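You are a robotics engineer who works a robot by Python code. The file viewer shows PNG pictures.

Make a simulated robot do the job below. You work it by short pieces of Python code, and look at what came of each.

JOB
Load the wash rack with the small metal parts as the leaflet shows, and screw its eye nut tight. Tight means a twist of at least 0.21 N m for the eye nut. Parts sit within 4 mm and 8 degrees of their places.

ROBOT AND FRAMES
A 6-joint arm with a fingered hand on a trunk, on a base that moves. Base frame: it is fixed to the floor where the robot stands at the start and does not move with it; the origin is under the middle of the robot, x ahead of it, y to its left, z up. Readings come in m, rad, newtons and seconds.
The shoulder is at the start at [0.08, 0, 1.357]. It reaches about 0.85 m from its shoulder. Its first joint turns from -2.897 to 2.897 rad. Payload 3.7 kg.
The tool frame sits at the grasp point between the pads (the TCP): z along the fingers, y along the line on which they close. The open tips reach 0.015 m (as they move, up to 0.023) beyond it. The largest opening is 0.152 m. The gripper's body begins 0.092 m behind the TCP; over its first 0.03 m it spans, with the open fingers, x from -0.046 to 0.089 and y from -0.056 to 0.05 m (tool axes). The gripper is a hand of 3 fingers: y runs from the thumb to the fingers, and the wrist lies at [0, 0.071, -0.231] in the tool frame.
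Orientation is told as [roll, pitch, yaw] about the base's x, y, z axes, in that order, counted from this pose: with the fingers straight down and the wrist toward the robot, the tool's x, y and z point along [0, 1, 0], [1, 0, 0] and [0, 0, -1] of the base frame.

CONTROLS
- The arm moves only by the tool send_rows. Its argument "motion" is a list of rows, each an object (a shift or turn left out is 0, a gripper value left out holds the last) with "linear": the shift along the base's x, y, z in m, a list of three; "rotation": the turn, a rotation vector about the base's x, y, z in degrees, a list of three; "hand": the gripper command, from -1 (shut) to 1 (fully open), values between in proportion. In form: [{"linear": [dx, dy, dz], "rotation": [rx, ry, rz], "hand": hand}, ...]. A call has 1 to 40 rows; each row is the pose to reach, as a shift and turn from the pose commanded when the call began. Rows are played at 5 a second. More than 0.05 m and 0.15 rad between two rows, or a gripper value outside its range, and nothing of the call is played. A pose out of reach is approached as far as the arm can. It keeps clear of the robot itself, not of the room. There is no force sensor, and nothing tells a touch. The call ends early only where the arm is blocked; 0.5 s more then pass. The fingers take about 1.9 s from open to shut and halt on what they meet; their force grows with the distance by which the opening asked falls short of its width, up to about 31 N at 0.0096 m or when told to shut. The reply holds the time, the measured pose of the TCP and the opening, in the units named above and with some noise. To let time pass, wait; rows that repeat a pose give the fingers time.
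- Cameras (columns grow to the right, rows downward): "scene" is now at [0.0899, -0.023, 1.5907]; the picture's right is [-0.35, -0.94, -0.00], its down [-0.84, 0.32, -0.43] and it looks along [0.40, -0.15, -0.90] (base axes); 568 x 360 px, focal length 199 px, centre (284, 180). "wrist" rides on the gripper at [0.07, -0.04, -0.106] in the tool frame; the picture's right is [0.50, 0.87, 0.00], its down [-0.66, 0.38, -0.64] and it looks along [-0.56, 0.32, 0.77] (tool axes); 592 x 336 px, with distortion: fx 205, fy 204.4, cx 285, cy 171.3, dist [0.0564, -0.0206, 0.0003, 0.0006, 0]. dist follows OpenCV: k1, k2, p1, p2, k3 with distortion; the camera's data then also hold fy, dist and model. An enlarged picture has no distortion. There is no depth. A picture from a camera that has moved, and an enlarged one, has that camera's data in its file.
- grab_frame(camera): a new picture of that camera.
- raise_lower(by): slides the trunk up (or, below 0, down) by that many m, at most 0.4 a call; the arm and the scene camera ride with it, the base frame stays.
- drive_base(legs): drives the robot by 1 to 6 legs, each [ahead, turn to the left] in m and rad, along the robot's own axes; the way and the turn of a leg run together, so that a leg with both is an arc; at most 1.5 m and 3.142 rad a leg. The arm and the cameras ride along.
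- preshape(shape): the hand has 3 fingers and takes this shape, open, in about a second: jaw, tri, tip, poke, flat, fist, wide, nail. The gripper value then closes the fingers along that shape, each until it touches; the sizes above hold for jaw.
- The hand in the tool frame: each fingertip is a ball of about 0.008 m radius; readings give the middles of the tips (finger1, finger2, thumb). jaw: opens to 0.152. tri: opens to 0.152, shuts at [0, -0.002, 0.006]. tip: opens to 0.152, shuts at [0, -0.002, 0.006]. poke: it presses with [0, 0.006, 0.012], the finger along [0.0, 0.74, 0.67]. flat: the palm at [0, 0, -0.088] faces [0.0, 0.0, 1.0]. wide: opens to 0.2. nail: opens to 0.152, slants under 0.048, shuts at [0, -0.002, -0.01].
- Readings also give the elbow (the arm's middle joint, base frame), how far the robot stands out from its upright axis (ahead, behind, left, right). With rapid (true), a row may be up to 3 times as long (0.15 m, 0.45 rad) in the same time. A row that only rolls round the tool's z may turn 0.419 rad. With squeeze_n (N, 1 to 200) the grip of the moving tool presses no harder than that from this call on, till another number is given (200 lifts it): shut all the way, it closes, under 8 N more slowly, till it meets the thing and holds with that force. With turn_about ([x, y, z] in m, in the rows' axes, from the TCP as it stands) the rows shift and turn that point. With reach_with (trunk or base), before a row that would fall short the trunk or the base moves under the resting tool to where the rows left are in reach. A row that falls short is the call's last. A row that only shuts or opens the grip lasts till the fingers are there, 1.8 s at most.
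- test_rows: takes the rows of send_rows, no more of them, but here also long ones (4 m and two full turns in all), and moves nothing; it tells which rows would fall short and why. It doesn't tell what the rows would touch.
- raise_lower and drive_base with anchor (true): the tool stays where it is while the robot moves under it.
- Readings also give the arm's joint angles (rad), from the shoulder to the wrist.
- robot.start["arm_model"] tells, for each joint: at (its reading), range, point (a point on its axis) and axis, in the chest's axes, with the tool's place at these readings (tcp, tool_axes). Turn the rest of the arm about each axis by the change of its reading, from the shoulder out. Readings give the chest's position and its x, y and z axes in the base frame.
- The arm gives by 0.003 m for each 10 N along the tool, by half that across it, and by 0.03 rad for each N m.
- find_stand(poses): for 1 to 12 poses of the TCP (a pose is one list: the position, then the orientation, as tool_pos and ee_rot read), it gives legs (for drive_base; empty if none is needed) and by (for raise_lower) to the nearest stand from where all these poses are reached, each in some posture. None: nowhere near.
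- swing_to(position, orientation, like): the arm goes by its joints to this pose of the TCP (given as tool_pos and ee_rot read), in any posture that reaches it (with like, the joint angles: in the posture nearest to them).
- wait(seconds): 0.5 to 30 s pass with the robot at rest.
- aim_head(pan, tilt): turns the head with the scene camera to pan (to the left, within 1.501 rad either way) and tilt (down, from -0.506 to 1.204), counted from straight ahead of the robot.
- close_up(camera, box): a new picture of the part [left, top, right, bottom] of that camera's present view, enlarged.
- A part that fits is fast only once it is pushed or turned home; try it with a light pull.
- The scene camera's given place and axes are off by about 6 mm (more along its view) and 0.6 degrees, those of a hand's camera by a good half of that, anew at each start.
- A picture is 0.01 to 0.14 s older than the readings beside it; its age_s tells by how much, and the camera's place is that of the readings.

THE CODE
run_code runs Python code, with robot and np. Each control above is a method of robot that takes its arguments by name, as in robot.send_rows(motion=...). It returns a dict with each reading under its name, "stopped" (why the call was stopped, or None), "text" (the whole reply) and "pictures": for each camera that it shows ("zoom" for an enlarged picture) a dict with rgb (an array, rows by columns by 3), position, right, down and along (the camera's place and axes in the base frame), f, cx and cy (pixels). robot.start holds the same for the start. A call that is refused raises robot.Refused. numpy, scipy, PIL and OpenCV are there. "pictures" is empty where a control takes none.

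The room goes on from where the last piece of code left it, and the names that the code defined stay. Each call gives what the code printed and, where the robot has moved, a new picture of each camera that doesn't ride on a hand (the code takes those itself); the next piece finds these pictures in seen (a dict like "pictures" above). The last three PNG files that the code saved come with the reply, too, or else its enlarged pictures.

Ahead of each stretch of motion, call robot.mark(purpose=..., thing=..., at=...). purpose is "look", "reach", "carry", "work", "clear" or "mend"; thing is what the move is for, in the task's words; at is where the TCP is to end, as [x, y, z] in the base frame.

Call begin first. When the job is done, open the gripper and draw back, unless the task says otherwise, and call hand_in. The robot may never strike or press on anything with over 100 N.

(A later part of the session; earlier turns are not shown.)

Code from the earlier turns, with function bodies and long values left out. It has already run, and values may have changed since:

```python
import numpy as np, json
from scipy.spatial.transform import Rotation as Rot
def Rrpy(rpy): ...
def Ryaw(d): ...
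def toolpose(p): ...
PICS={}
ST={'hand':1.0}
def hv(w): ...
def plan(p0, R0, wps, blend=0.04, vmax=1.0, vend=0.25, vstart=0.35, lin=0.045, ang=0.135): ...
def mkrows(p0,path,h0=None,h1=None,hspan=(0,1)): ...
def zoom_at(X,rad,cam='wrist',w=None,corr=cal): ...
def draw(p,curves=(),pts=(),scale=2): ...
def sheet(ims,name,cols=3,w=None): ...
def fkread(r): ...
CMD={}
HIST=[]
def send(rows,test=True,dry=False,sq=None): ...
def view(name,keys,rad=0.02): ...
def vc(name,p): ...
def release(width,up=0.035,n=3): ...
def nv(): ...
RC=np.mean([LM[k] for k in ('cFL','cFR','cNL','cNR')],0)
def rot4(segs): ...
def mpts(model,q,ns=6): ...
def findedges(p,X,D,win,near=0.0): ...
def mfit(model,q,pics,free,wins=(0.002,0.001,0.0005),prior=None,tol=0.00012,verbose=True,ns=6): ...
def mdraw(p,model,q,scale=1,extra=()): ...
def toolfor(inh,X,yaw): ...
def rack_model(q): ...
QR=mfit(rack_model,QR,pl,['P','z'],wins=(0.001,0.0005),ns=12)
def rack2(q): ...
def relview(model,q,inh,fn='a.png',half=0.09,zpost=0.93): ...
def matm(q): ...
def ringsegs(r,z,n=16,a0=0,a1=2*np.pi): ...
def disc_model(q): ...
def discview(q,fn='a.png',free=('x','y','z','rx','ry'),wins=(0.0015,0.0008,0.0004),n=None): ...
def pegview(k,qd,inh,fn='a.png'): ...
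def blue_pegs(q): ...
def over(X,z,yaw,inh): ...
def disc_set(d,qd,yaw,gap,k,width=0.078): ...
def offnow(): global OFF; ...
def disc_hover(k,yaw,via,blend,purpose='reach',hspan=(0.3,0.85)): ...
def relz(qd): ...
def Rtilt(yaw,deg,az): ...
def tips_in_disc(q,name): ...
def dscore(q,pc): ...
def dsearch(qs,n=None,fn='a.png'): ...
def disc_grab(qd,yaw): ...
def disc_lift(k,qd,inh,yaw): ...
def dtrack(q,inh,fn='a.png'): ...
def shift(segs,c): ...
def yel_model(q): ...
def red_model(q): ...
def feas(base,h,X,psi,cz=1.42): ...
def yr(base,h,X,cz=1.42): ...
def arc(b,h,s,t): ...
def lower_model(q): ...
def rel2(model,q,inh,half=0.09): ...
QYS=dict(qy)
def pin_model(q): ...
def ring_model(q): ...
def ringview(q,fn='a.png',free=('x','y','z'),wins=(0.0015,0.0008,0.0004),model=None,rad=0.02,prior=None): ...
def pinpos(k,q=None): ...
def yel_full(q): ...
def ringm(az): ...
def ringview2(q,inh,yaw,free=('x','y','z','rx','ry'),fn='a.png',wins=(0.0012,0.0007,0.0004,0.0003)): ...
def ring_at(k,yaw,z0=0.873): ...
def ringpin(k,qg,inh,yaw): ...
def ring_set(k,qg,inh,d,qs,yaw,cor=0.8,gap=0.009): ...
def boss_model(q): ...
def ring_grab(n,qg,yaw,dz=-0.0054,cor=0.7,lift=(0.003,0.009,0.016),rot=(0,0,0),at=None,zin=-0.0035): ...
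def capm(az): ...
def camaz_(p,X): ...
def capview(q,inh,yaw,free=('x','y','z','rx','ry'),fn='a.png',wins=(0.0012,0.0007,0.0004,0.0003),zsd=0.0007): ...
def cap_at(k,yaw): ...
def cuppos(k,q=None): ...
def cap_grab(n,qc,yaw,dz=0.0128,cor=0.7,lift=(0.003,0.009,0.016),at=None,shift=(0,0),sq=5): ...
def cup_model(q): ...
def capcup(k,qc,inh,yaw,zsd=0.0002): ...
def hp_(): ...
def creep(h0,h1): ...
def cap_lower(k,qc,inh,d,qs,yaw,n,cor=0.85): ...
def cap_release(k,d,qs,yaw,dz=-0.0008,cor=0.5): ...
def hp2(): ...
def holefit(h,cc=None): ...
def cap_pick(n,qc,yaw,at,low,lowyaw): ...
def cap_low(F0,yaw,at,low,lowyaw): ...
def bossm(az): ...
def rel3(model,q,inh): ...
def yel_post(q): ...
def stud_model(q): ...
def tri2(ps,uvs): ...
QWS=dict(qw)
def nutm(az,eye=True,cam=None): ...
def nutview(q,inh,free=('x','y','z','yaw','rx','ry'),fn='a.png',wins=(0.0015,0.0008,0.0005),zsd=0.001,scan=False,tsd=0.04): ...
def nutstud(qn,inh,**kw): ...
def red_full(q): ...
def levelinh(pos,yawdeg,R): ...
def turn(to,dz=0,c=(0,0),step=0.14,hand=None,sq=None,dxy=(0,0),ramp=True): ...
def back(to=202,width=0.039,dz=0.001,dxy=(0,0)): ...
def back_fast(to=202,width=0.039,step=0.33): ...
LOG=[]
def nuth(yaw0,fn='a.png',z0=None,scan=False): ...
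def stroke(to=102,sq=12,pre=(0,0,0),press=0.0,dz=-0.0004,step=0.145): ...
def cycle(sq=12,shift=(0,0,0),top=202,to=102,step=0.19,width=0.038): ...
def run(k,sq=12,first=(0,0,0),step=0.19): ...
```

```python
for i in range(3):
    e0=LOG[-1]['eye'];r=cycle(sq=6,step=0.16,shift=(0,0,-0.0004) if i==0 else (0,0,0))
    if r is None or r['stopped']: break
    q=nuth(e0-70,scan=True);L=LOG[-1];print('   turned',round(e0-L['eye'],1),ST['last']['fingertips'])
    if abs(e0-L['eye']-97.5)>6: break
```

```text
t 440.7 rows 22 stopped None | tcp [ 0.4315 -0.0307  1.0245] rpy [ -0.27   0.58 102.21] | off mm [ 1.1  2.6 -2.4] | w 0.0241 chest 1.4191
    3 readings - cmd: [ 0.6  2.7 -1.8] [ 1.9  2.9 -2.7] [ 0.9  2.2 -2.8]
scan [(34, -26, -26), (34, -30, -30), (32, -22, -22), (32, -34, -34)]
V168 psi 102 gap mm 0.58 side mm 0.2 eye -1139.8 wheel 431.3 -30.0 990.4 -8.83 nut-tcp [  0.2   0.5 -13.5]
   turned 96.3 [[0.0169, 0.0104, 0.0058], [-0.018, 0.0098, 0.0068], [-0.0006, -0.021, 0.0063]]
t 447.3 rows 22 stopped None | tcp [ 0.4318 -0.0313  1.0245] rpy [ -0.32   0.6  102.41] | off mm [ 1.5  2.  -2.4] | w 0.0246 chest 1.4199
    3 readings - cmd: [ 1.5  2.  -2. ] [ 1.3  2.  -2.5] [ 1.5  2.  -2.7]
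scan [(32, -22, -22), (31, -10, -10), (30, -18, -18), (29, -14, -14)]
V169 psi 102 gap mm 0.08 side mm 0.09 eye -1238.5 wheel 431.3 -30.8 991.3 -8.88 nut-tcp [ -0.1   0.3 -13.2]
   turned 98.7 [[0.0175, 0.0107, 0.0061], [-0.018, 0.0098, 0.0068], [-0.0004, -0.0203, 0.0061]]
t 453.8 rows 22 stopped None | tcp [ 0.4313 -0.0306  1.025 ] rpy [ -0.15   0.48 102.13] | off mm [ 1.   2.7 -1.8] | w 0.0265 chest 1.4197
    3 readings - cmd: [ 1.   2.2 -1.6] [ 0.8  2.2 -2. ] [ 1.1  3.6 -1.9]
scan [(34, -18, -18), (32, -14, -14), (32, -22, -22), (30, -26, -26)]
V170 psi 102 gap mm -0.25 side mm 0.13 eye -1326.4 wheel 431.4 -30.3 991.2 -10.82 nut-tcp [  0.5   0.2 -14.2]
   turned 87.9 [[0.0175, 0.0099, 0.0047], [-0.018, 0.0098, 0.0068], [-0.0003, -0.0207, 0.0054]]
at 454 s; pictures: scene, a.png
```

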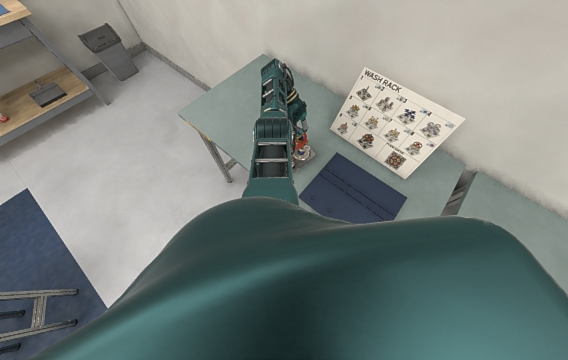

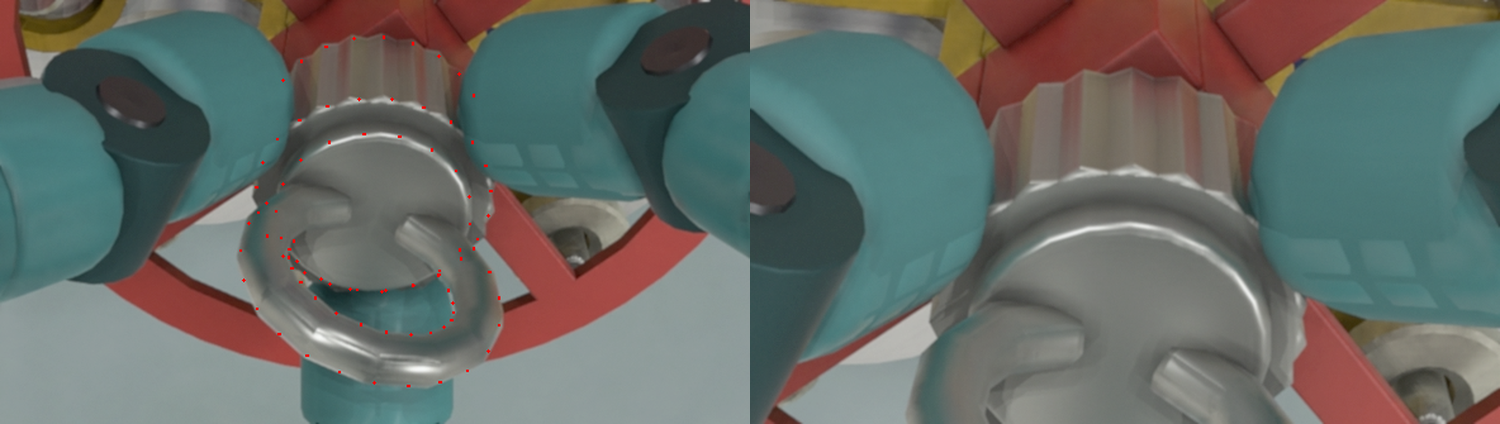

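```python
def rackyaw(fn='c.png'):
    n=nv();V=view(n,[]);V['plate']=zoom_at([RC[0],RC[1],0.90],0.10,w=V['full']);V['yel']=zoom_at([RC[0],RC[1],0.965],0.075,w=V['full'])
    pp=vc(n,V['plate']);py=vc(n,V['yel'])
    qr=mfit(rack_model,QR,[pp],['x','y','yaw'],wins=(0.004,0.002,0.001),ns=24,prior={'x':(QR['x'],0.001),'y':(QR['y'],0.001)})
    qs=mfit(yel_model,QYS,[py],['x','y','yaw'],wins=(0.003,0.0015,0.0006),ns=5)
    sheet([draw(pp,[mpts(rack_model,qr,24)[0]],scale=1),mdraw(py,yel_model,qs)],fn,cols=2,w=800);return qr,qs
qr,qs=rackyaw('a.png')
for nm in ('V155','V168','V169'):
    mfit(yel_model,QYS,[vc(nm,PICS[nm]['wheel'])],['x','y','yaw'],wins=(0.003,0.0015,0.0006),ns=5)
```

```text
{'x': 431.71, 'y': -32.42, 'yaw': -8.11} inl 73 / 186
{'x': 431.65, 'y': -30.4, 'yaw': -9.27} inl 99 / 237
{'x': 431.3, 'y': -30.81, 'yaw': -8.6} inl 104 / 247
{'x': 431.52, 'y': -30.35, 'yaw': -8.51} inl 91 / 246
{'x': 431.69, 'y': -30.89, 'yaw': -8.6} inl 118 / 256
at 454 s; pictures: a.png
```

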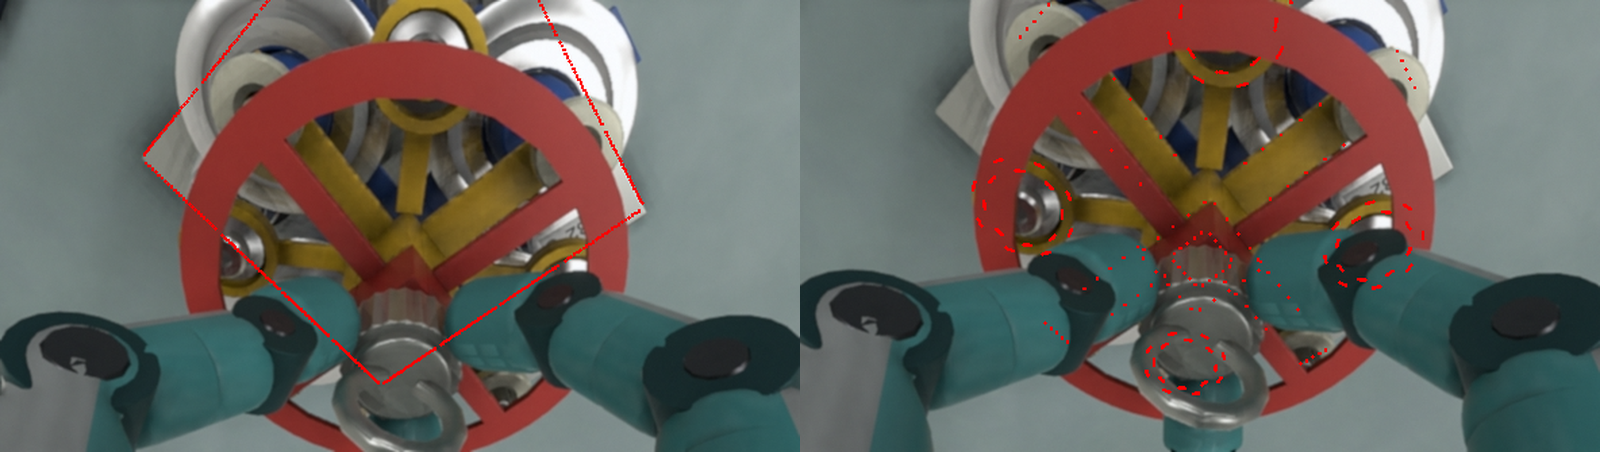

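```python
def yawnow(): return np.degrees(np.arctan2(CMD['R'][1,1],CMD['R'][0,1]))%360
def yawoffs():
    r=ST['last'];w=robot.grab_frame(camera='wrist')['pictures']['wrist']
    Rs=[toolpose(w)[1],Rrpy(r['ee_rot']),fkread(r)[1]]
    return np.array([np.degrees(Rot.from_matrix(R@CMD['R'].T).as_rotvec()[2]) for R in Rs])
def status(e,scan=False):
    o=yawoffs();q=nuth(e,scan=scan);qr,qs=rackyaw();print('   yaw give deg',o.round(2),'mean',o.mean().round(2),ST['last']['fingertips']);return o
print(yawoffs().round(2))
rows=[{'linear':[0,0,0],'rotation':[0,0,0],'hand':hv(0.038)}]+turn(200,step=0.33)
rows.append({'linear':[0,0,-0.0008],'rotation':rows[-1]['rotation'],'hand':-1.0})
e0=LOG[-1]['eye']
r=send(rows,sq=20);status(e0)
e0=LOG[-1]['eye']
r=send(turn(175,step=0.11));status(e0-15);print('turned',e0-LOG[-1]['eye'])
```

```text
[0.13 0.16 0.11]
t 457.7 rows 9 stopped None | tcp [ 0.4319 -0.0305  1.0236] rpy [-1.2000e-01  3.2000e-01 -1.5974e+02] | off mm [ 1.6  2.7 -2.5] | w 0.0281 chest 1.4197
    3 readings - cmd: [ 1.9  2.  -2. ] [ 2.2  2.7 -3.1] [ 0.6  3.6 -2.4]
V172 psi 200 gap mm -0.07 side mm 0.03 eye -1327.2 wheel 432.4 -30.4 991.0 -10.56 nut-tcp [  0.9  -0.1 -12.7]
{'x': 434.01, 'y': -31.85, 'yaw': -7.6} inl 69 / 226
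{'x': 432.18, 'y': -30.6, 'yaw': -9.21} inl 111 / 261
   yaw give deg [0.28 0.26 0.24] mean 0.26 [[0.017, 0.0103, 0.0048], [-0.0167, 0.0101, 0.0049], [-0.0003, -0.0207, 0.0054]]
t 459.3 rows 6 stopped None | tcp [ 0.432  -0.0304  1.0236] rpy [-1.1000e-01  5.1000e-01  1.7531e+02] | off mm [ 1.7  2.9 -2.4] | w 0.0275 chest 1.4197
    3 readings - cmd: [ 2.   2.1 -1.6] [ 2.4  3.  -3.2] [ 0.6  3.6 -2.6]
V174 psi 175 gap mm -0.17 side mm -0.13 eye -1348.7 wheel 432.3 -30.5 991.2 -12.29 nut-tcp [  0.7  -0.4 -12.6]
{'x': 431.9, 'y': -31.13, 'yaw': -8.67} inl 72 / 210
{'x': 431.9, 'y': -31.73, 'yaw': -9.37} inl 55 / 243
   yaw give deg [0.31 0.27 0.35] mean 0.31 [[0.017, 0.0103, 0.0048], [-0.0167, 0.0101, 0.0049], [-0.0003, -0.0207, 0.0054]]
turned 21.494867151162453
at 459 s; pictures: scene, a.png, c.png
```

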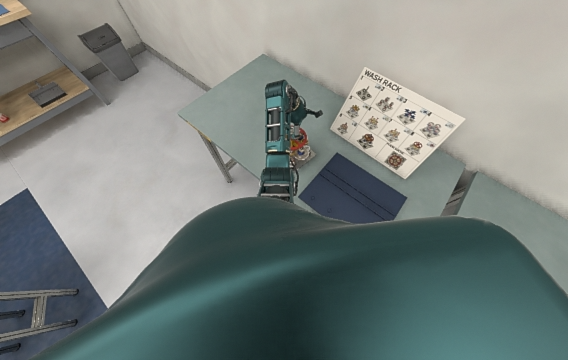

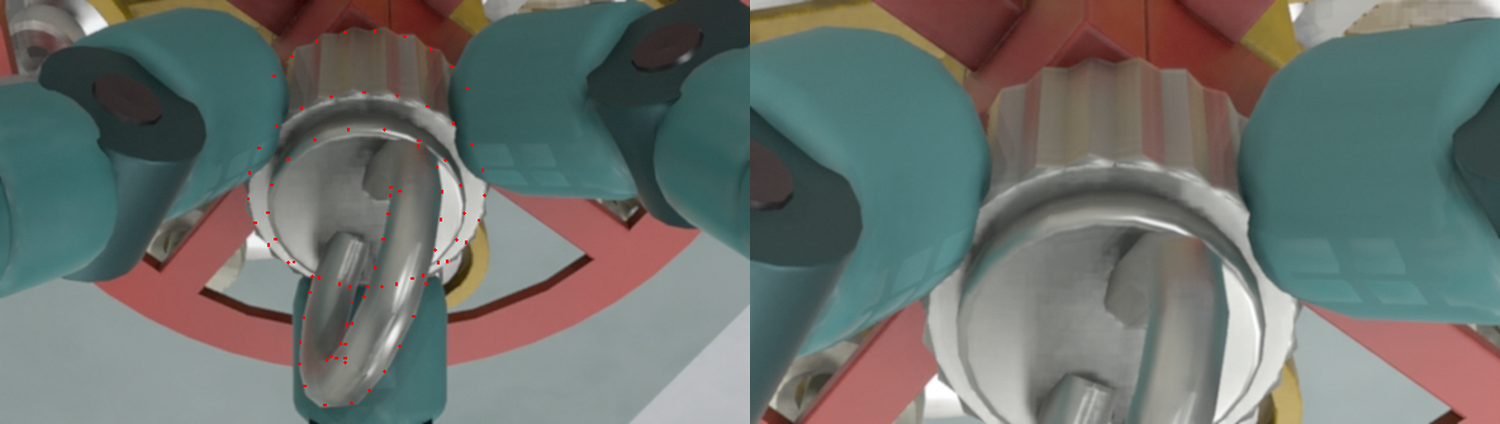

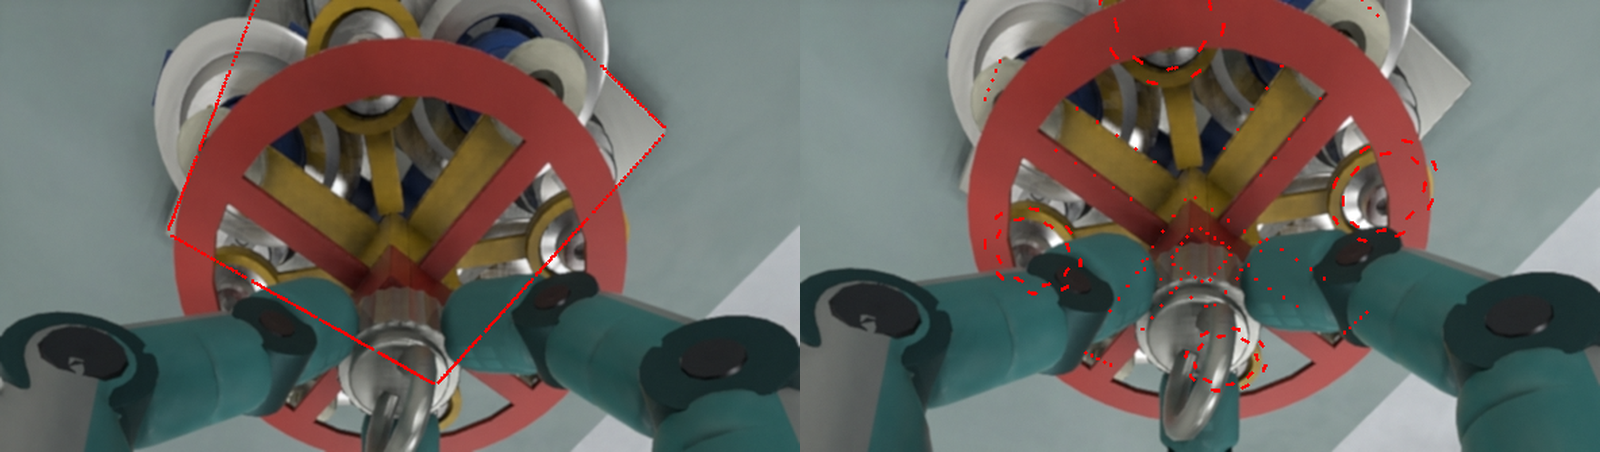

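```python
def yel_arms(q):
    t,w=q['t'],q['w'];s=[]
    for sg in (1,-1): s+=[((.02,sg*w,t),(.046,sg*w,t))]
    Q=Rot.from_euler('z',np.pi/4).as_matrix()
    for sg in (1,-1): s+=[(Q@np.array([.022,sg*q['w2'],t]),Q@np.array([.039,sg*q['w2'],t]))]
    c=np.array([1,1,0])*q['rc']/np.sqrt(2)
    s+=shift(ringsegs(q['ro'],q['hc'],14),c)+shift(ringsegs(q['ri'],q['hc'],12),c)
    return rot4(s)
QYS['w2']=0.0035
def yelyaw(p):
    best=None
    for y0 in (-8,-9.5,-11,-12.5,-14,-15.5):
        q=dict(QYS);q.update(yaw=np.radians(y0),x=LOG[-1]['wheel']['x'],y=LOG[-1]['wheel']['y'],z=LOG[-1]['wheel']['z']-0.0285)
        q=mfit(yel_arms,q,[p],['x','y','yaw'],wins=(0.0012,0.0006),ns=4,verbose=False,prior={'x':(q['x'],0.0005),'y':(q['y'],0.0005)})
        X,D=mpts(yel_arms,q,4);sc_=int(findedges(p,X,D,0.0004,0.5)[0].sum())
        if best is None or sc_>best[0]: best=(sc_,q)
    return best[1]
def status(e,scan=False):
    o=yawoffs();q=nuth(e,scan=scan);n=LOG[-1]['n'];V=PICS[n];V['plate']=zoom_at([RC[0],RC[1],0.90],0.10,w=V['full']);pp=vc(n,V['plate'])
    qr=mfit(rack_model,QR,[pp],['x','y','yaw'],wins=(0.002,0.001),ns=24,prior={'x':(QR['x'],0.0005),'y':(QR['y'],0.0005)},verbose=False);qs=yelyaw(pp)
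    sheet([draw(pp,[mpts(yel_arms,qs,3)[0],mpts(rack_model,qr,6)[0]],scale=2)],'c.png')
    print('   yaw give deg',o.round(2),'mean',o.mean().round(2),'plate',round(np.degrees(qr['yaw']),2),'yellow',round(np.degrees(qs['yaw']),2),ST['last']['fingertips']);return o
print('yellow before',np.degrees(yelyaw(vc('V175',PICS['V175']['plate']))['yaw']).round(2))
e0=LOG[-1]['eye']
r=send(turn(155,step=0.11));status(e0-14);print('turned',e0-LOG[-1]['eye'])
```

```text
yellow before -8.82
t 460.8 rows 5 stopped None | tcp [ 0.4318 -0.0298  1.0231] rpy [2.0000e-02 4.2000e-01 1.5561e+02] | off mm [ 1.4  3.5 -2.9] | w 0.0274 chest 1.4197
    3 readings - cmd: [ 0.8  3.8 -2.1] [ 2.7  3.1 -3.3] [ 0.8  3.5 -3.4]
V176 psi 155 gap mm 0.06 side mm -0.22 eye -1367.5 wheel 431.9 -30.0 990.7 -4.89 nut-tcp [  0.6  -0.4 -12.5]
   yaw give deg [0.56 0.61 0.64] mean 0.61 plate -8.04 yellow -10.95 [[0.017, 0.0103, 0.0048], [-0.0167, 0.0101, 0.0049], [-0.0003, -0.0209, 0.006]]
turned 18.757978275792993
at 461 s; pictures: scene, a.png, c.png
```

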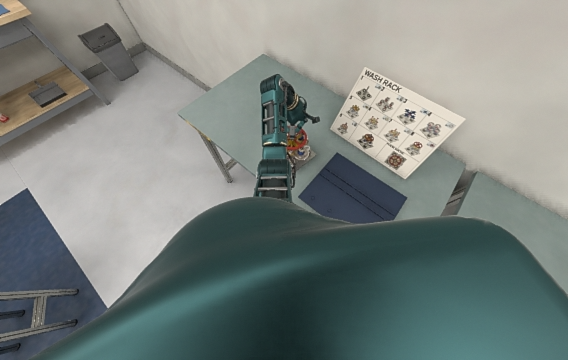

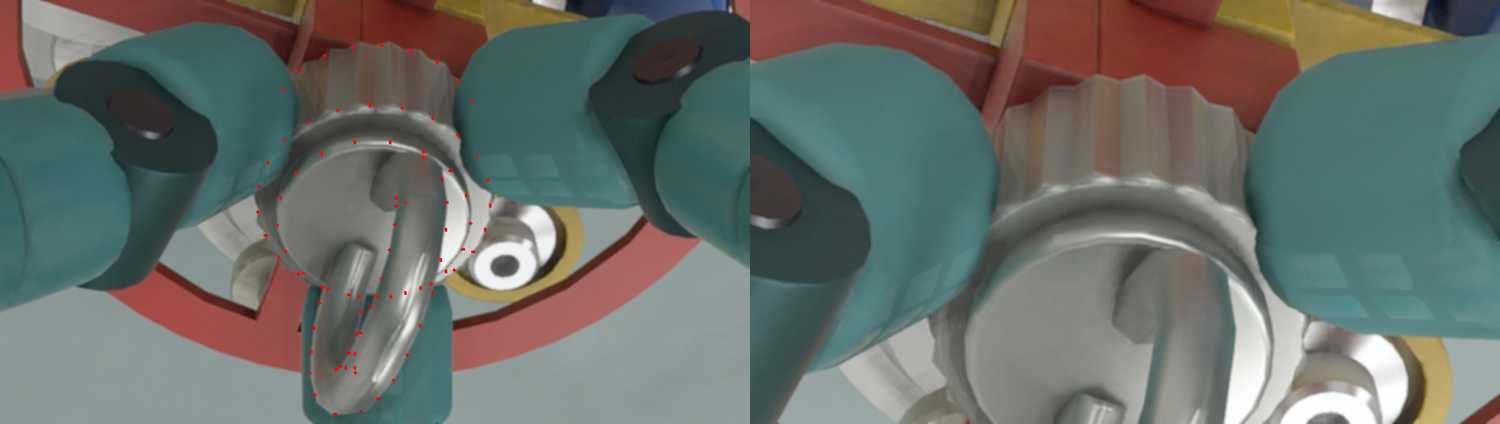

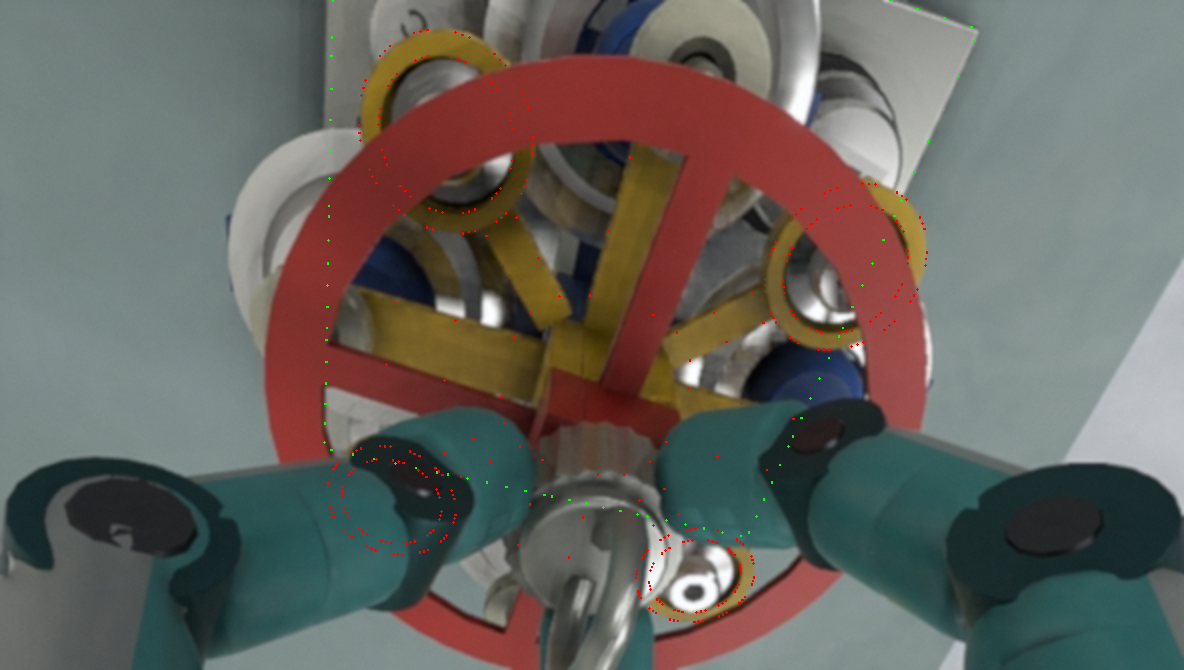

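```python
def wheelfit(n):
    ps=[vc(n,PICS[n]['wheel'])];best=None
    for y0 in (-9,-11,-13,-15,-17):
        q=dict(QWS);q['yaw']=np.radians(y0)
        q=mfit(red_full,q,ps,['x','y','z','yaw'],wins=(0.002,0.001,0.0005),ns=8,prior={'z':(QWS['z'],0.001)},verbose=False)
        X,D=mpts(red_full,q,8);sc_=int(findedges(ps[0],X,D,0.0003,0.5)[0].sum())
        if best is None or sc_>best[0]: best=(sc_,q)
    return best[1]
qw=wheelfit('V176');print({k:round(float(qw[k]*1000),1) for k in 'xyz'},np.degrees(qw['yaw']).round(2))
mdraw(vc('V176',PICS['V176']['wheel']),red_full,qw,scale=2).save('a.png')
# arm give seen at earlier unloaded stops, by wrist angle
for hh in HIST[-40:]:
    psi=np.degrees(np.arctan2(hh['cR'][1,1],hh['cR'][0,1]))%360
    o=np.degrees(Rot.from_matrix(Rrpy(hh['r']['ee_rot'])@hh['cR'].T).as_rotvec()[2]);print((round(psi),round(o,2)),end=' ')
```

```text
{'x': 431.9, 'y': -30.0, 'z': 990.6} -14.11
(137, np.float64(0.05)) (175, np.float64(-0.02)) (175, np.float64(-0.02)) (175, np.float64(-0.02)) (173, np.float64(0.13)) (173, np.float64(0.49)) (173, np.float64(0.49)) (173, np.float64(0.49)) (172, np.float64(0.34)) (171, np.float64(0.06)) (171, np.float64(0.06)) (171, np.float64(-0.0)) (168, np.float64(0.39)) (120, np.float64(0.44)) (120, np.float64(0.44)) (120, np.float64(0.38)) (120, np.float64(0.38)) (200, np.float64(0.32)) (200, np.float64(0.32)) (200, np.float64(0.32)) (200, np.float64(0.32)) (102, np.float64(0.22)) (202, np.float64(0.67)) (102, np.float64(0.16)) (102, np.float64(0.16)) (102, np.float64(0.1)) (102, np.float64(0.04)) (102, np.float64(0.04)) (102, np.float64(0.22)) (102, np.float64(0.16)) (102, np.float64(0.16)) (102, np.float64(0.16)) (102, np.float64(0.04)) (102, np.float64(0.16)) (102, np.float64(0.16)) (102, np.float64(0.39)) (102,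 np.float64(0.16)) (200, np.float64(0.26)) (175, np.float64(0.27)) (155, np.float64(0.61))
at 461 s; pictures: a.png
```

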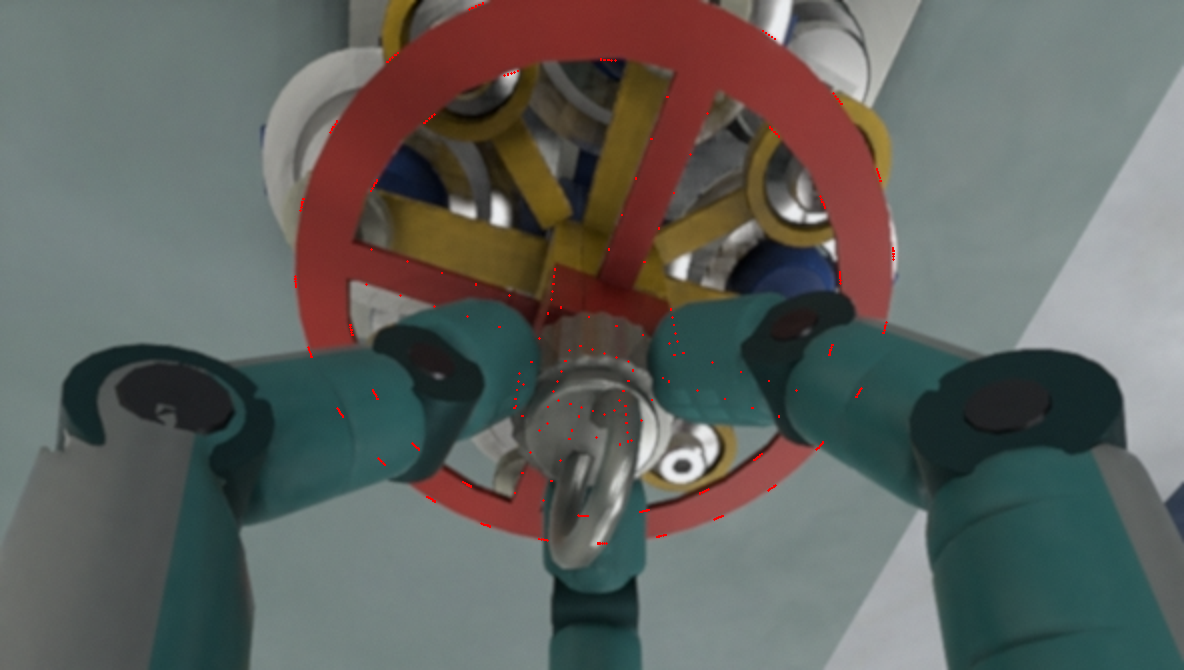

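```python
robot.mark(purpose='work',thing='eye nut',at=[0.4318,-0.0298,1.023])
e0=LOG[-1]['eye']; send(turn(142,step=0.11)); status(e0-10); q=wheelfit(LOG[-1]['n']); print('wheel yaw',np.degrees(q['yaw']))
```

```text
t 462.1 rows 4 stopped None | tcp [ 0.4322 -0.0304  1.0227] rpy [-1.100e-01  4.600e-01  1.424e+02] | off mm [ 1.9  2.9 -3.4] | w 0.0275 chest 1.4197
    3 readings - cmd: [ 2.2  2.6 -3. ] [ 2.7  3.2 -3.4] [ 0.8  2.9 -3.8]
V177 psi 142 gap mm 0.19 side mm -0.32 eye -1379.9 wheel 432.4 -30.7 990.2 -8.17 nut-tcp [  0.6  -0.5 -12.4]
   yaw give deg [0.44 0.44 0.33] mean 0.4 plate -8.87 yellow -11.0 [[0.017, 0.0103, 0.0048], [-0.0167, 0.0101, 0.0049], [-0.0004, -0.0201, 0.0053]]
wheel yaw -7.696464239949016
at 462 s; pictures: scene, a.png, c.png
```

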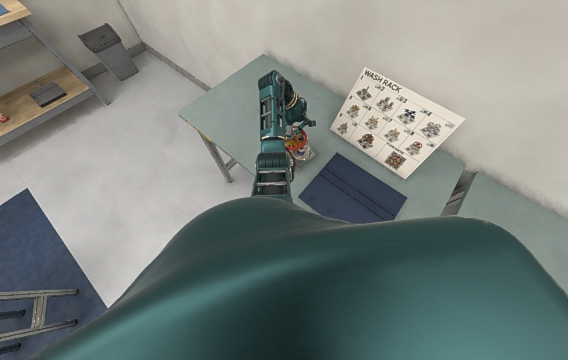

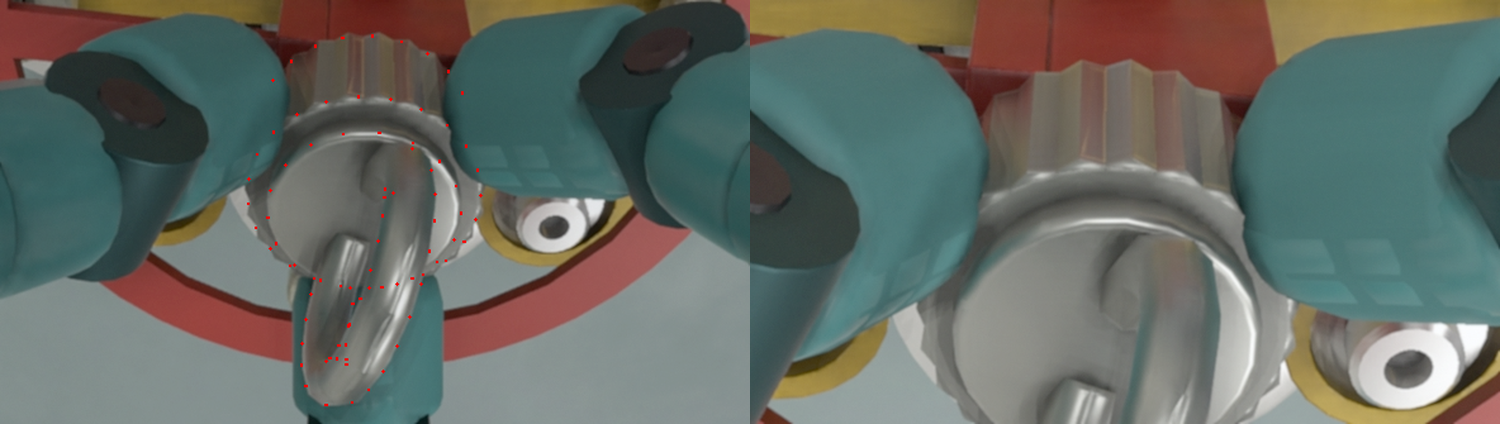

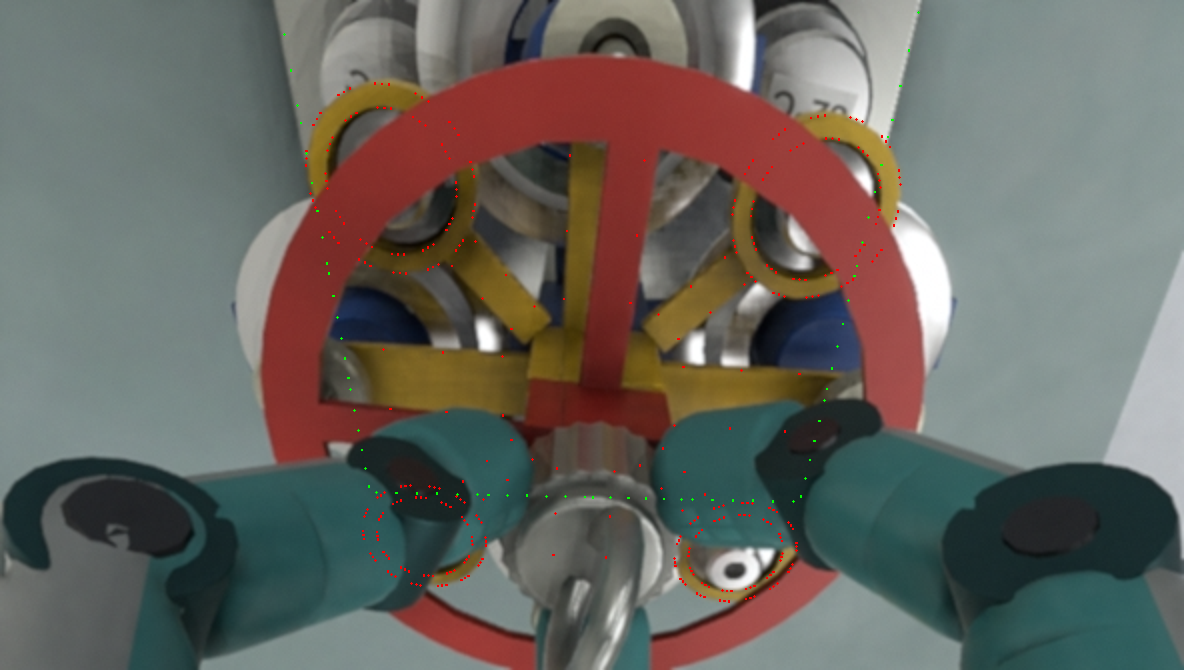

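```python
e0=LOG[-1]['eye']; send(turn(122,step=0.11)); status(e0-17); q=wheelfit(LOG[-1]['n']); print('wheel yaw',np.degrees(q['yaw']))
```

```text
t 463.6 rows 5 stopped None | tcp [ 0.4324 -0.0298  1.0231] rpy [7.0000e-02 4.6000e-01 1.2272e+02] | off mm [ 2.   3.5 -3. ] | w 0.0275 chest 1.4197
    3 readings - cmd: [ 2.6  3.2 -3.1] [ 2.3  3.1 -3. ] [ 1.3  4.1 -2.9]
V178 psi 122 gap mm -0.29 side mm -0.44 eye -1397.1 wheel 432.6 -29.8 990.6 -9.35 nut-tcp [  0.7  -0.2 -12.9]
   yaw give deg [0.71 0.73 0.71] mean 0.72 plate -8.36 yellow -10.96 [[0.017, 0.0103, 0.0048], [-0.0167, 0.0101, 0.0049], [-0.0004, -0.0201, 0.0053]]
wheel yaw -13.384805358794575
at 464 s; pictures: scene, a.png, c.png
```

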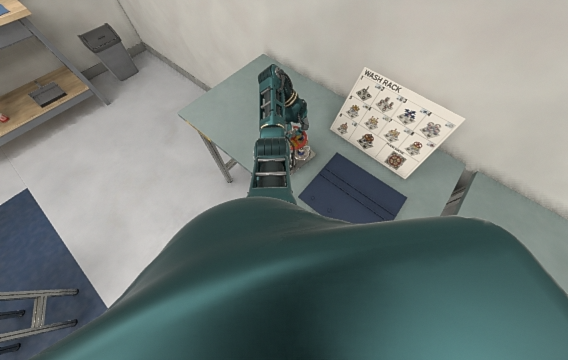

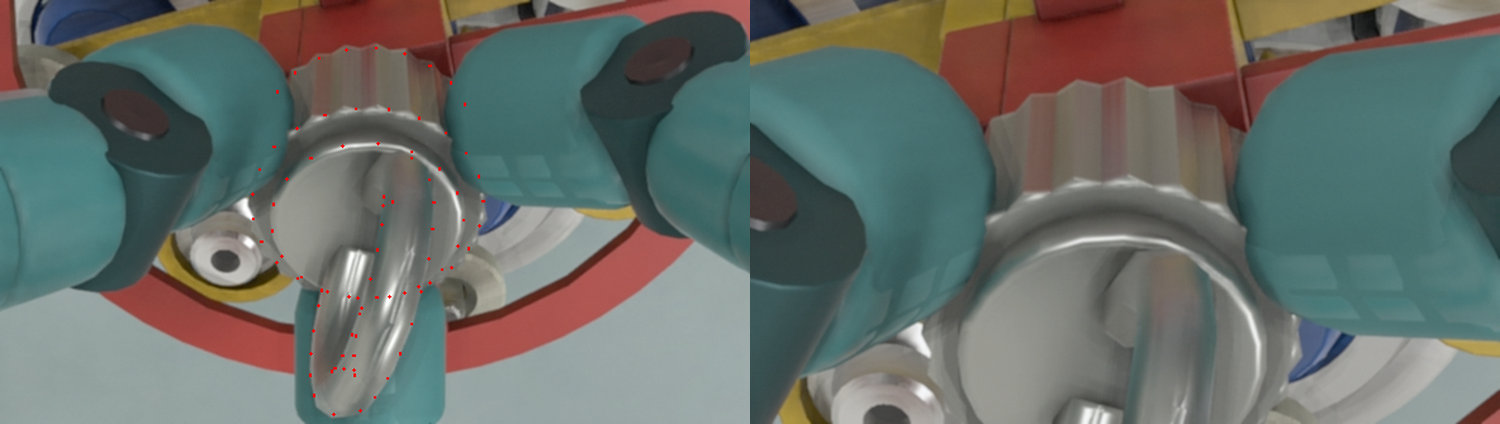

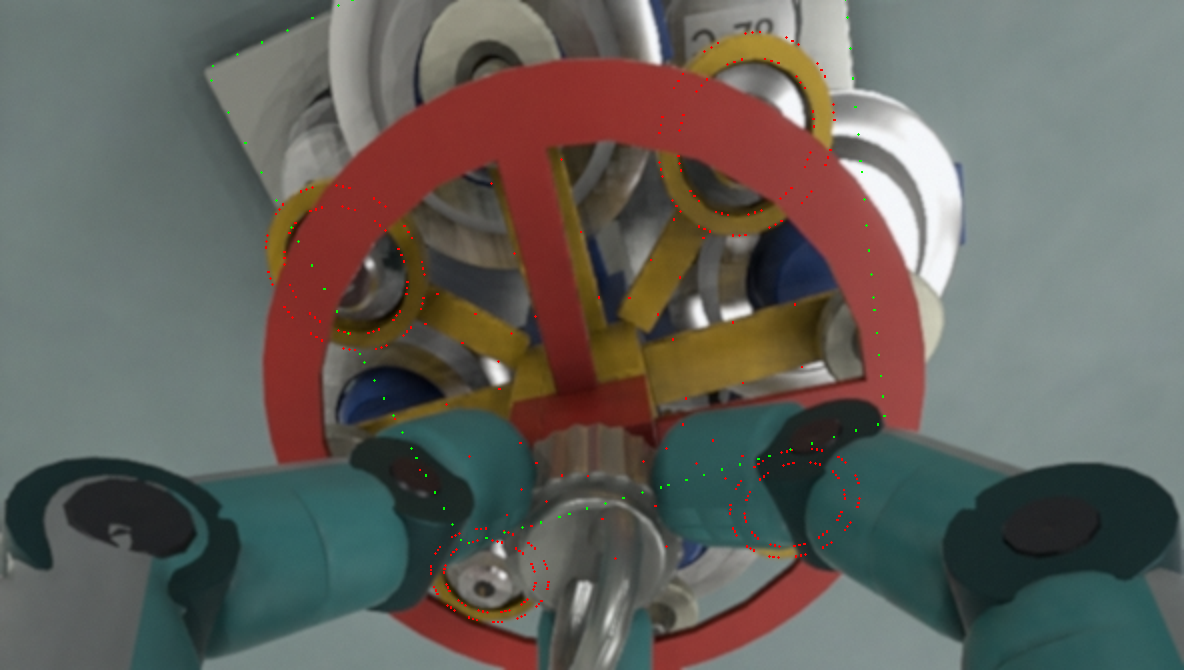

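```python
e0=LOG[-1]['eye']; send(turn(104,step=0.11)); status(e0-13); q=wheelfit(LOG[-1]['n']); print('wheel yaw',np.degrees(q['yaw']))
```

```text
t 465.1 rows 5 stopped None | tcp [ 0.432  -0.0302  1.0233] rpy [-4.0000e-02  3.7000e-01  1.0473e+02] | off mm [ 1.7  3.  -2.8] | w 0.0276 chest 1.4197
    3 readings - cmd: [ 1.8  2.5 -2.7] [ 2.4  2.9 -2.9] [ 1.   3.8 -2.9]
V179 psi 104 gap mm -0.45 side mm -0.35 eye -1410.0 wheel 432.2 -30.0 990.5 -8.11 nut-tcp [  0.6  -0.  -13.3]
   yaw give deg [0.67 0.79 0.73] mean 0.73 plate -8.31 yellow -11.51 [[0.017, 0.0103, 0.0048], [-0.0167, 0.0101, 0.0049], [-0.0004, -0.0201, 0.0053]]
wheel yaw -15.198691654556793
at 465 s; pictures: scene, a.png, c.png
```

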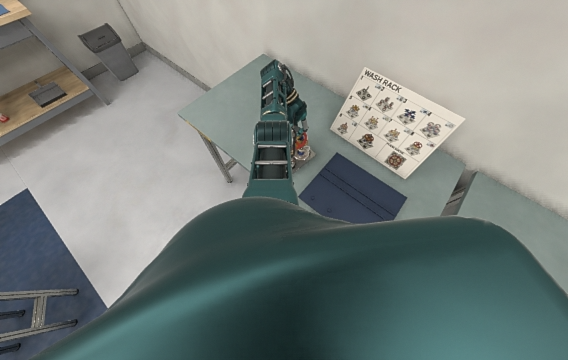

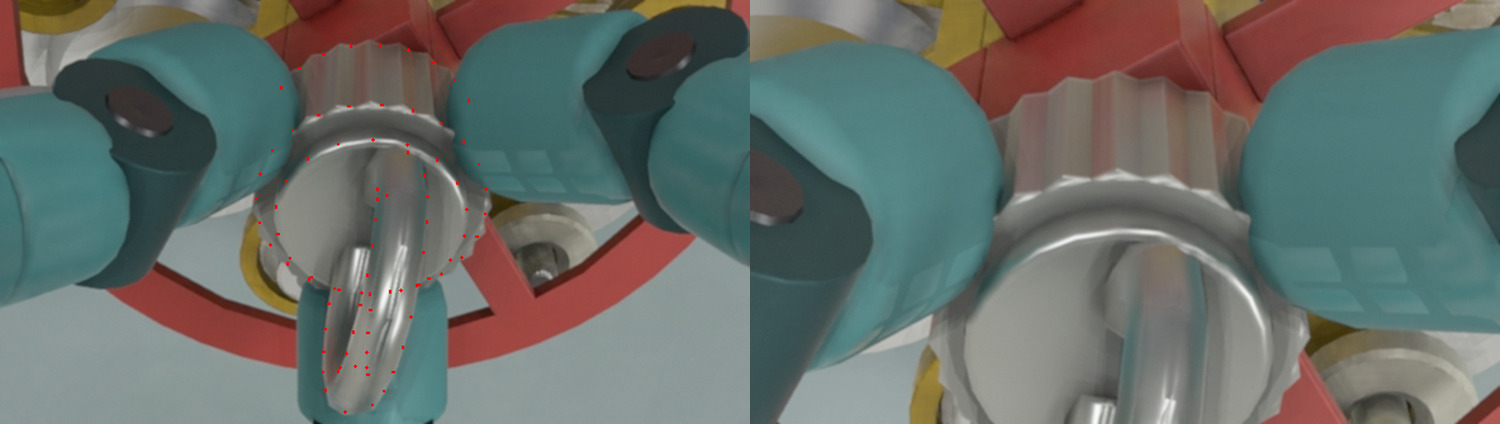

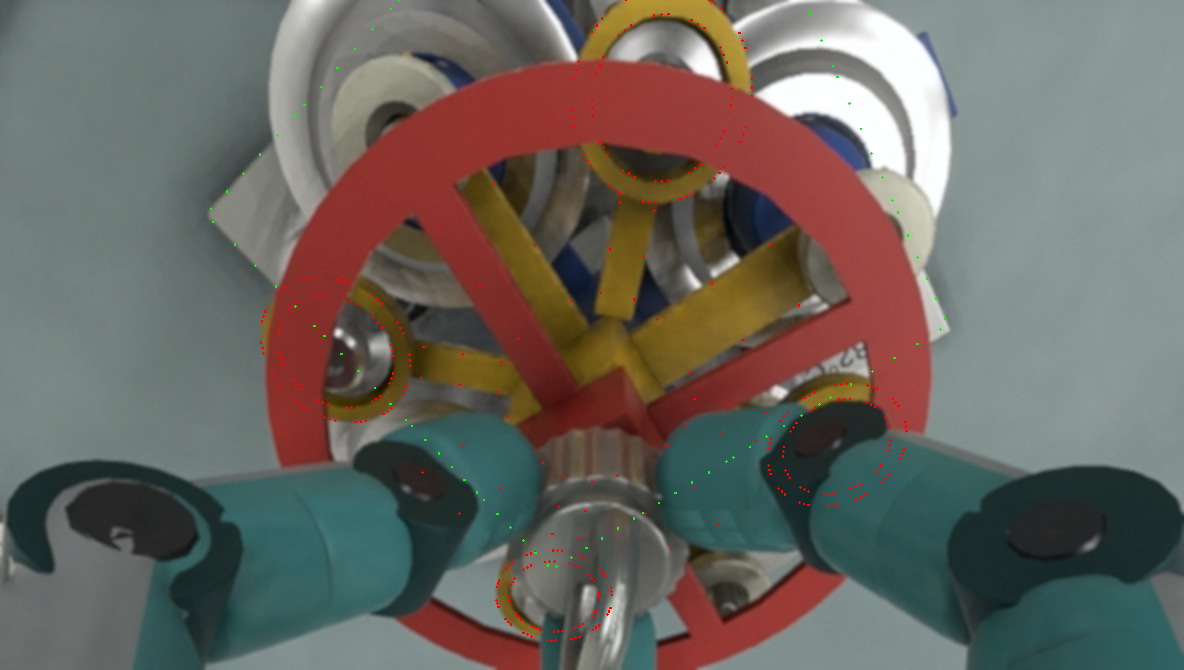

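```python
def giveavg(n=10):
    o=[]
    for i in range(n):
        r=robot.grab_frame(camera='wrist');w=r['pictures']['wrist']
        Rs=[toolpose(w)[1]]
        if 'ee_rot' in r: Rs+=[Rrpy(r['ee_rot'])]
        try: Rs+=[fkread(r)[1]]
        except Exception as e: pass
        o.append([np.degrees(Rot.from_matrix(R@CMD['R'].T).as_rotvec()[2]) for R in Rs])
    o=np.array(o);print(r.keys());print(o.round(2).T, o.mean(0).round(3));return o
G1=giveavg()
# history of yaw offsets in the nut phase
for h in HIST[-45:]:
    r=h['r'];psi=np.degrees(np.arctan2(h['cR'][1,1],h['cR'][0,1]))%360
    Rs=[toolpose(h['w'])[1],Rrpy(r['ee_rot']),fkread(r)[1]]
    print(r['time_s'],round(psi),r['gripper_width'],np.array([np.degrees(Rot.from_matrix(R@h['cR'].T).as_rotvec()[2]) for R in Rs]).round(2))
```

```text
dict_keys(['stopped', 'text', 'taken', 'pictures'])
[[0.67 0.67 0.67 0.67 0.67 0.67 0.67 0.67 0.67 0.67]] [0.667]
321.0 115 0.0197 [0.23 0.16 0.24]
321.9 115 0.0137 [0.21 0.22 0.21]
324.5 137 0.01 [0.13 0.05 0.1 ]
327.6 175 0.0104 [-0.08 -0.02  0.01]
328.3 175 0.0104 [-0.06 -0.02 -0.  ]
329.8 175 0.0192 [-0.06 -0.02 -0.1 ]
332.0 173 0.0393 [0.2  0.13 0.21]
334.2 173 0.0396 [0.64 0.49 0.49]
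336.1 173 0.016 [0.41 0.49 0.63]
337.2 173 0.0161 [0.53 0.49 0.58]
340.2 172 0.016 [0.35 0.34 0.32]
341.5 171 0.0157 [0.03 0.06 0.12]
343.2 171 0.0152 [0.06 0.06 0.11]
344.7 171 0.0546 [-0.03 -0.    0.04]
346.0 168 0.0429 [0.31 0.39 0.29]
351.3 120 0.0476 [0.5  0.44 0.39]
352.6 120 0.0418 [0.41 0.44 0.45]
353.9 120 0.0252 [0.4  0.38 0.45]
355.0 120 0.0252 [0.43 0.38 0.54]
359.3 200 0.026 [0.24 0.32 0.3 ]
360.6 200 0.0261 [0.35 0.32 0.35]
361.5 200 0.0261 [0.26 0.32 0.29]
362.4 200 0.0264 [0.27 0.32 0.31]
365.7 102 0.0265 [0.2  0.22 0.18]
368.6 202 0.0391 [0.64 0.67 0.52]
372.7 102 0.0274 [0.16 0.16 0.14]
379.0 102 0.0266 [0.09 0.16 0.11]
385.1 102 0.0255 [0.16 0.1  0.13]
391.2 102 0.025 [-0.02  0.04 -0.14]
397.3 102 0.025 [-0.06  0.04  0.04]
403.4 102 0.024 [0.21 0.22 0.19]
409.5 102 0.0235 [0.18 0.16 0.  ]
415.9 102 0.0264 [0.07 0.16 0.03]
422.1 102 0.0264 [ 0.01  0.16 -0.01]
428.1 102 0.0247 [ 0.04  0.04 -0.09]
434.2 102 0.0258 [0.2  0.16 0.06]
440.7 102 0.0241 [0.33 0.16 0.15]
447.3 102 0.0246 [0.4  0.39 0.46]
453.8 102 0.0265 [0.13 0.16 0.11]
457.7 200 0.0281 [0.28 0.26 0.24]
459.3 175 0.0275 [0.31 0.27 0.35]
460.8 155 0.0274 [0.56 0.61 0.64]
462.1 142 0.0275 [0.44 0.44 0.33]
463.6 122 0.0275 [0.71 0.73 0.71]
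465.1 104 0.0276 [0.67 0.79 0.73]
at 465 s; pictures: none, as the robot has not moved
```

```python
for dz in (0.055,0.065):
  for to in (104,120,140,160):
    path=plan(CMD['p'],CMD['R'],[(CMD['p']+[0,0,dz],Ryaw(to))])
    rows=mkrows(CMD['p'],path,ST['hand'],None,(0,1))
    print(dz,to,robot.test_rows(motion=rows)['text'][:150])
```

```text
0.055 104 would fall short: row 3, 4 (row 3: joint 5 at its end (1 is at the shoulder); short by 0.009 m and 0.0 rad; the last pose is in reach with the trunk m
0.055 120 every row is in reach
fingertips at the last pose, as now bent (base frame): [[0.411, -0.031, 1.074], [0.44, -0.014, 1.074], [0.441, -0.048, 1.074]]
0.055 140 every row is in reach
fingertips at the last pose, as now bent (base frame): [[0.412, -0.038, 1.074], [0.434, -0.012, 1.074], [0.446, -0.044, 1.074]]
0.055 160 every row is in reach
fingertips at the last pose, as now bent (base frame): [[0.416, -0.044, 1.074], [0.427, -0.012, 1.074], [0.45, -0.038, 1.074]]
0.065 104 would fall short: row 3, 4 (row 3: joint 5 at its end (1 is at the shoulder); short by 0.019 m and 0.0 rad; the last pose is in reach with the trunk m
0.065 120 every row is in reach
fingertips at the last pose, as now bent (base frame): [[0.411, -0.031, 1.084], [0.44, -0.014, 1.084], [0.441, -0.048, 1.084]]
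0.065 140 every row is in reach
fingertips at the last pose, as now bent (base frame): [[0.412, -0.038, 1.084], [0.434, -0.012, 1.084], [0.446, -0.044, 1.084]]
0.065 160 every row is in reach
fingertips at the last pose, as now bent (base frame): [[0.416, -0.044, 1.084], [0.427, -0.012, 1.084], [0.45, -0.038, 1.084]]
at 465 s; pictures: scene
```

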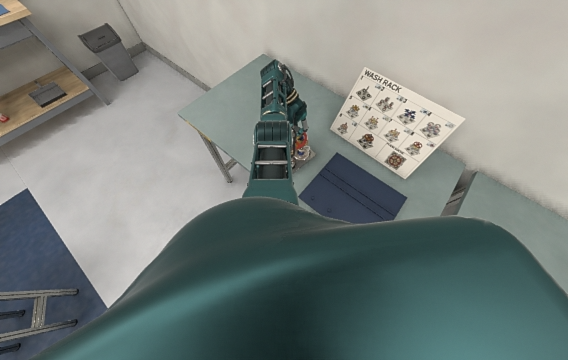

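```python
robot.mark(purpose='clear',thing='eye nut',at=[0.432,-0.030,1.023])
send(release(0.040),test=False)
e0=LOG[-1]['eye']; status(e0); q=wheelfit(LOG[-1]['n']); print('wheel yaw',np.degrees(q['yaw']))
```

```text
t 466.2 rows 1 stopped None | tcp [ 0.4307 -0.032   1.0233] rpy [2.0000e-02 3.9000e-01 1.0431e+02] | off mm [ 0.4  1.3 -2.8] | w 0.0405 chest 1.4194
    3 readings - cmd: [ 0.7  0.7 -2. ] [ 0.8  2.2 -3.4] [-0.4  1.  -2.9]
V180 psi 104 gap mm -0.27 side mm -0.26 eye -1408.1 wheel 431.6 -31.0 989.9 -9.31 nut-tcp [  1.3   0.8 -13.8]
   yaw give deg [0.26 0.34 0.34] mean 0.31 plate -9.29 yellow -11.98 [[0.0241, 0.0138, 0.0062], [-0.0237, 0.014, 0.0061], [0.0004, -0.0277, 0.0058]]
wheel yaw -14.586059751665442
at 466 s; pictures: scene, a.png, c.png
```

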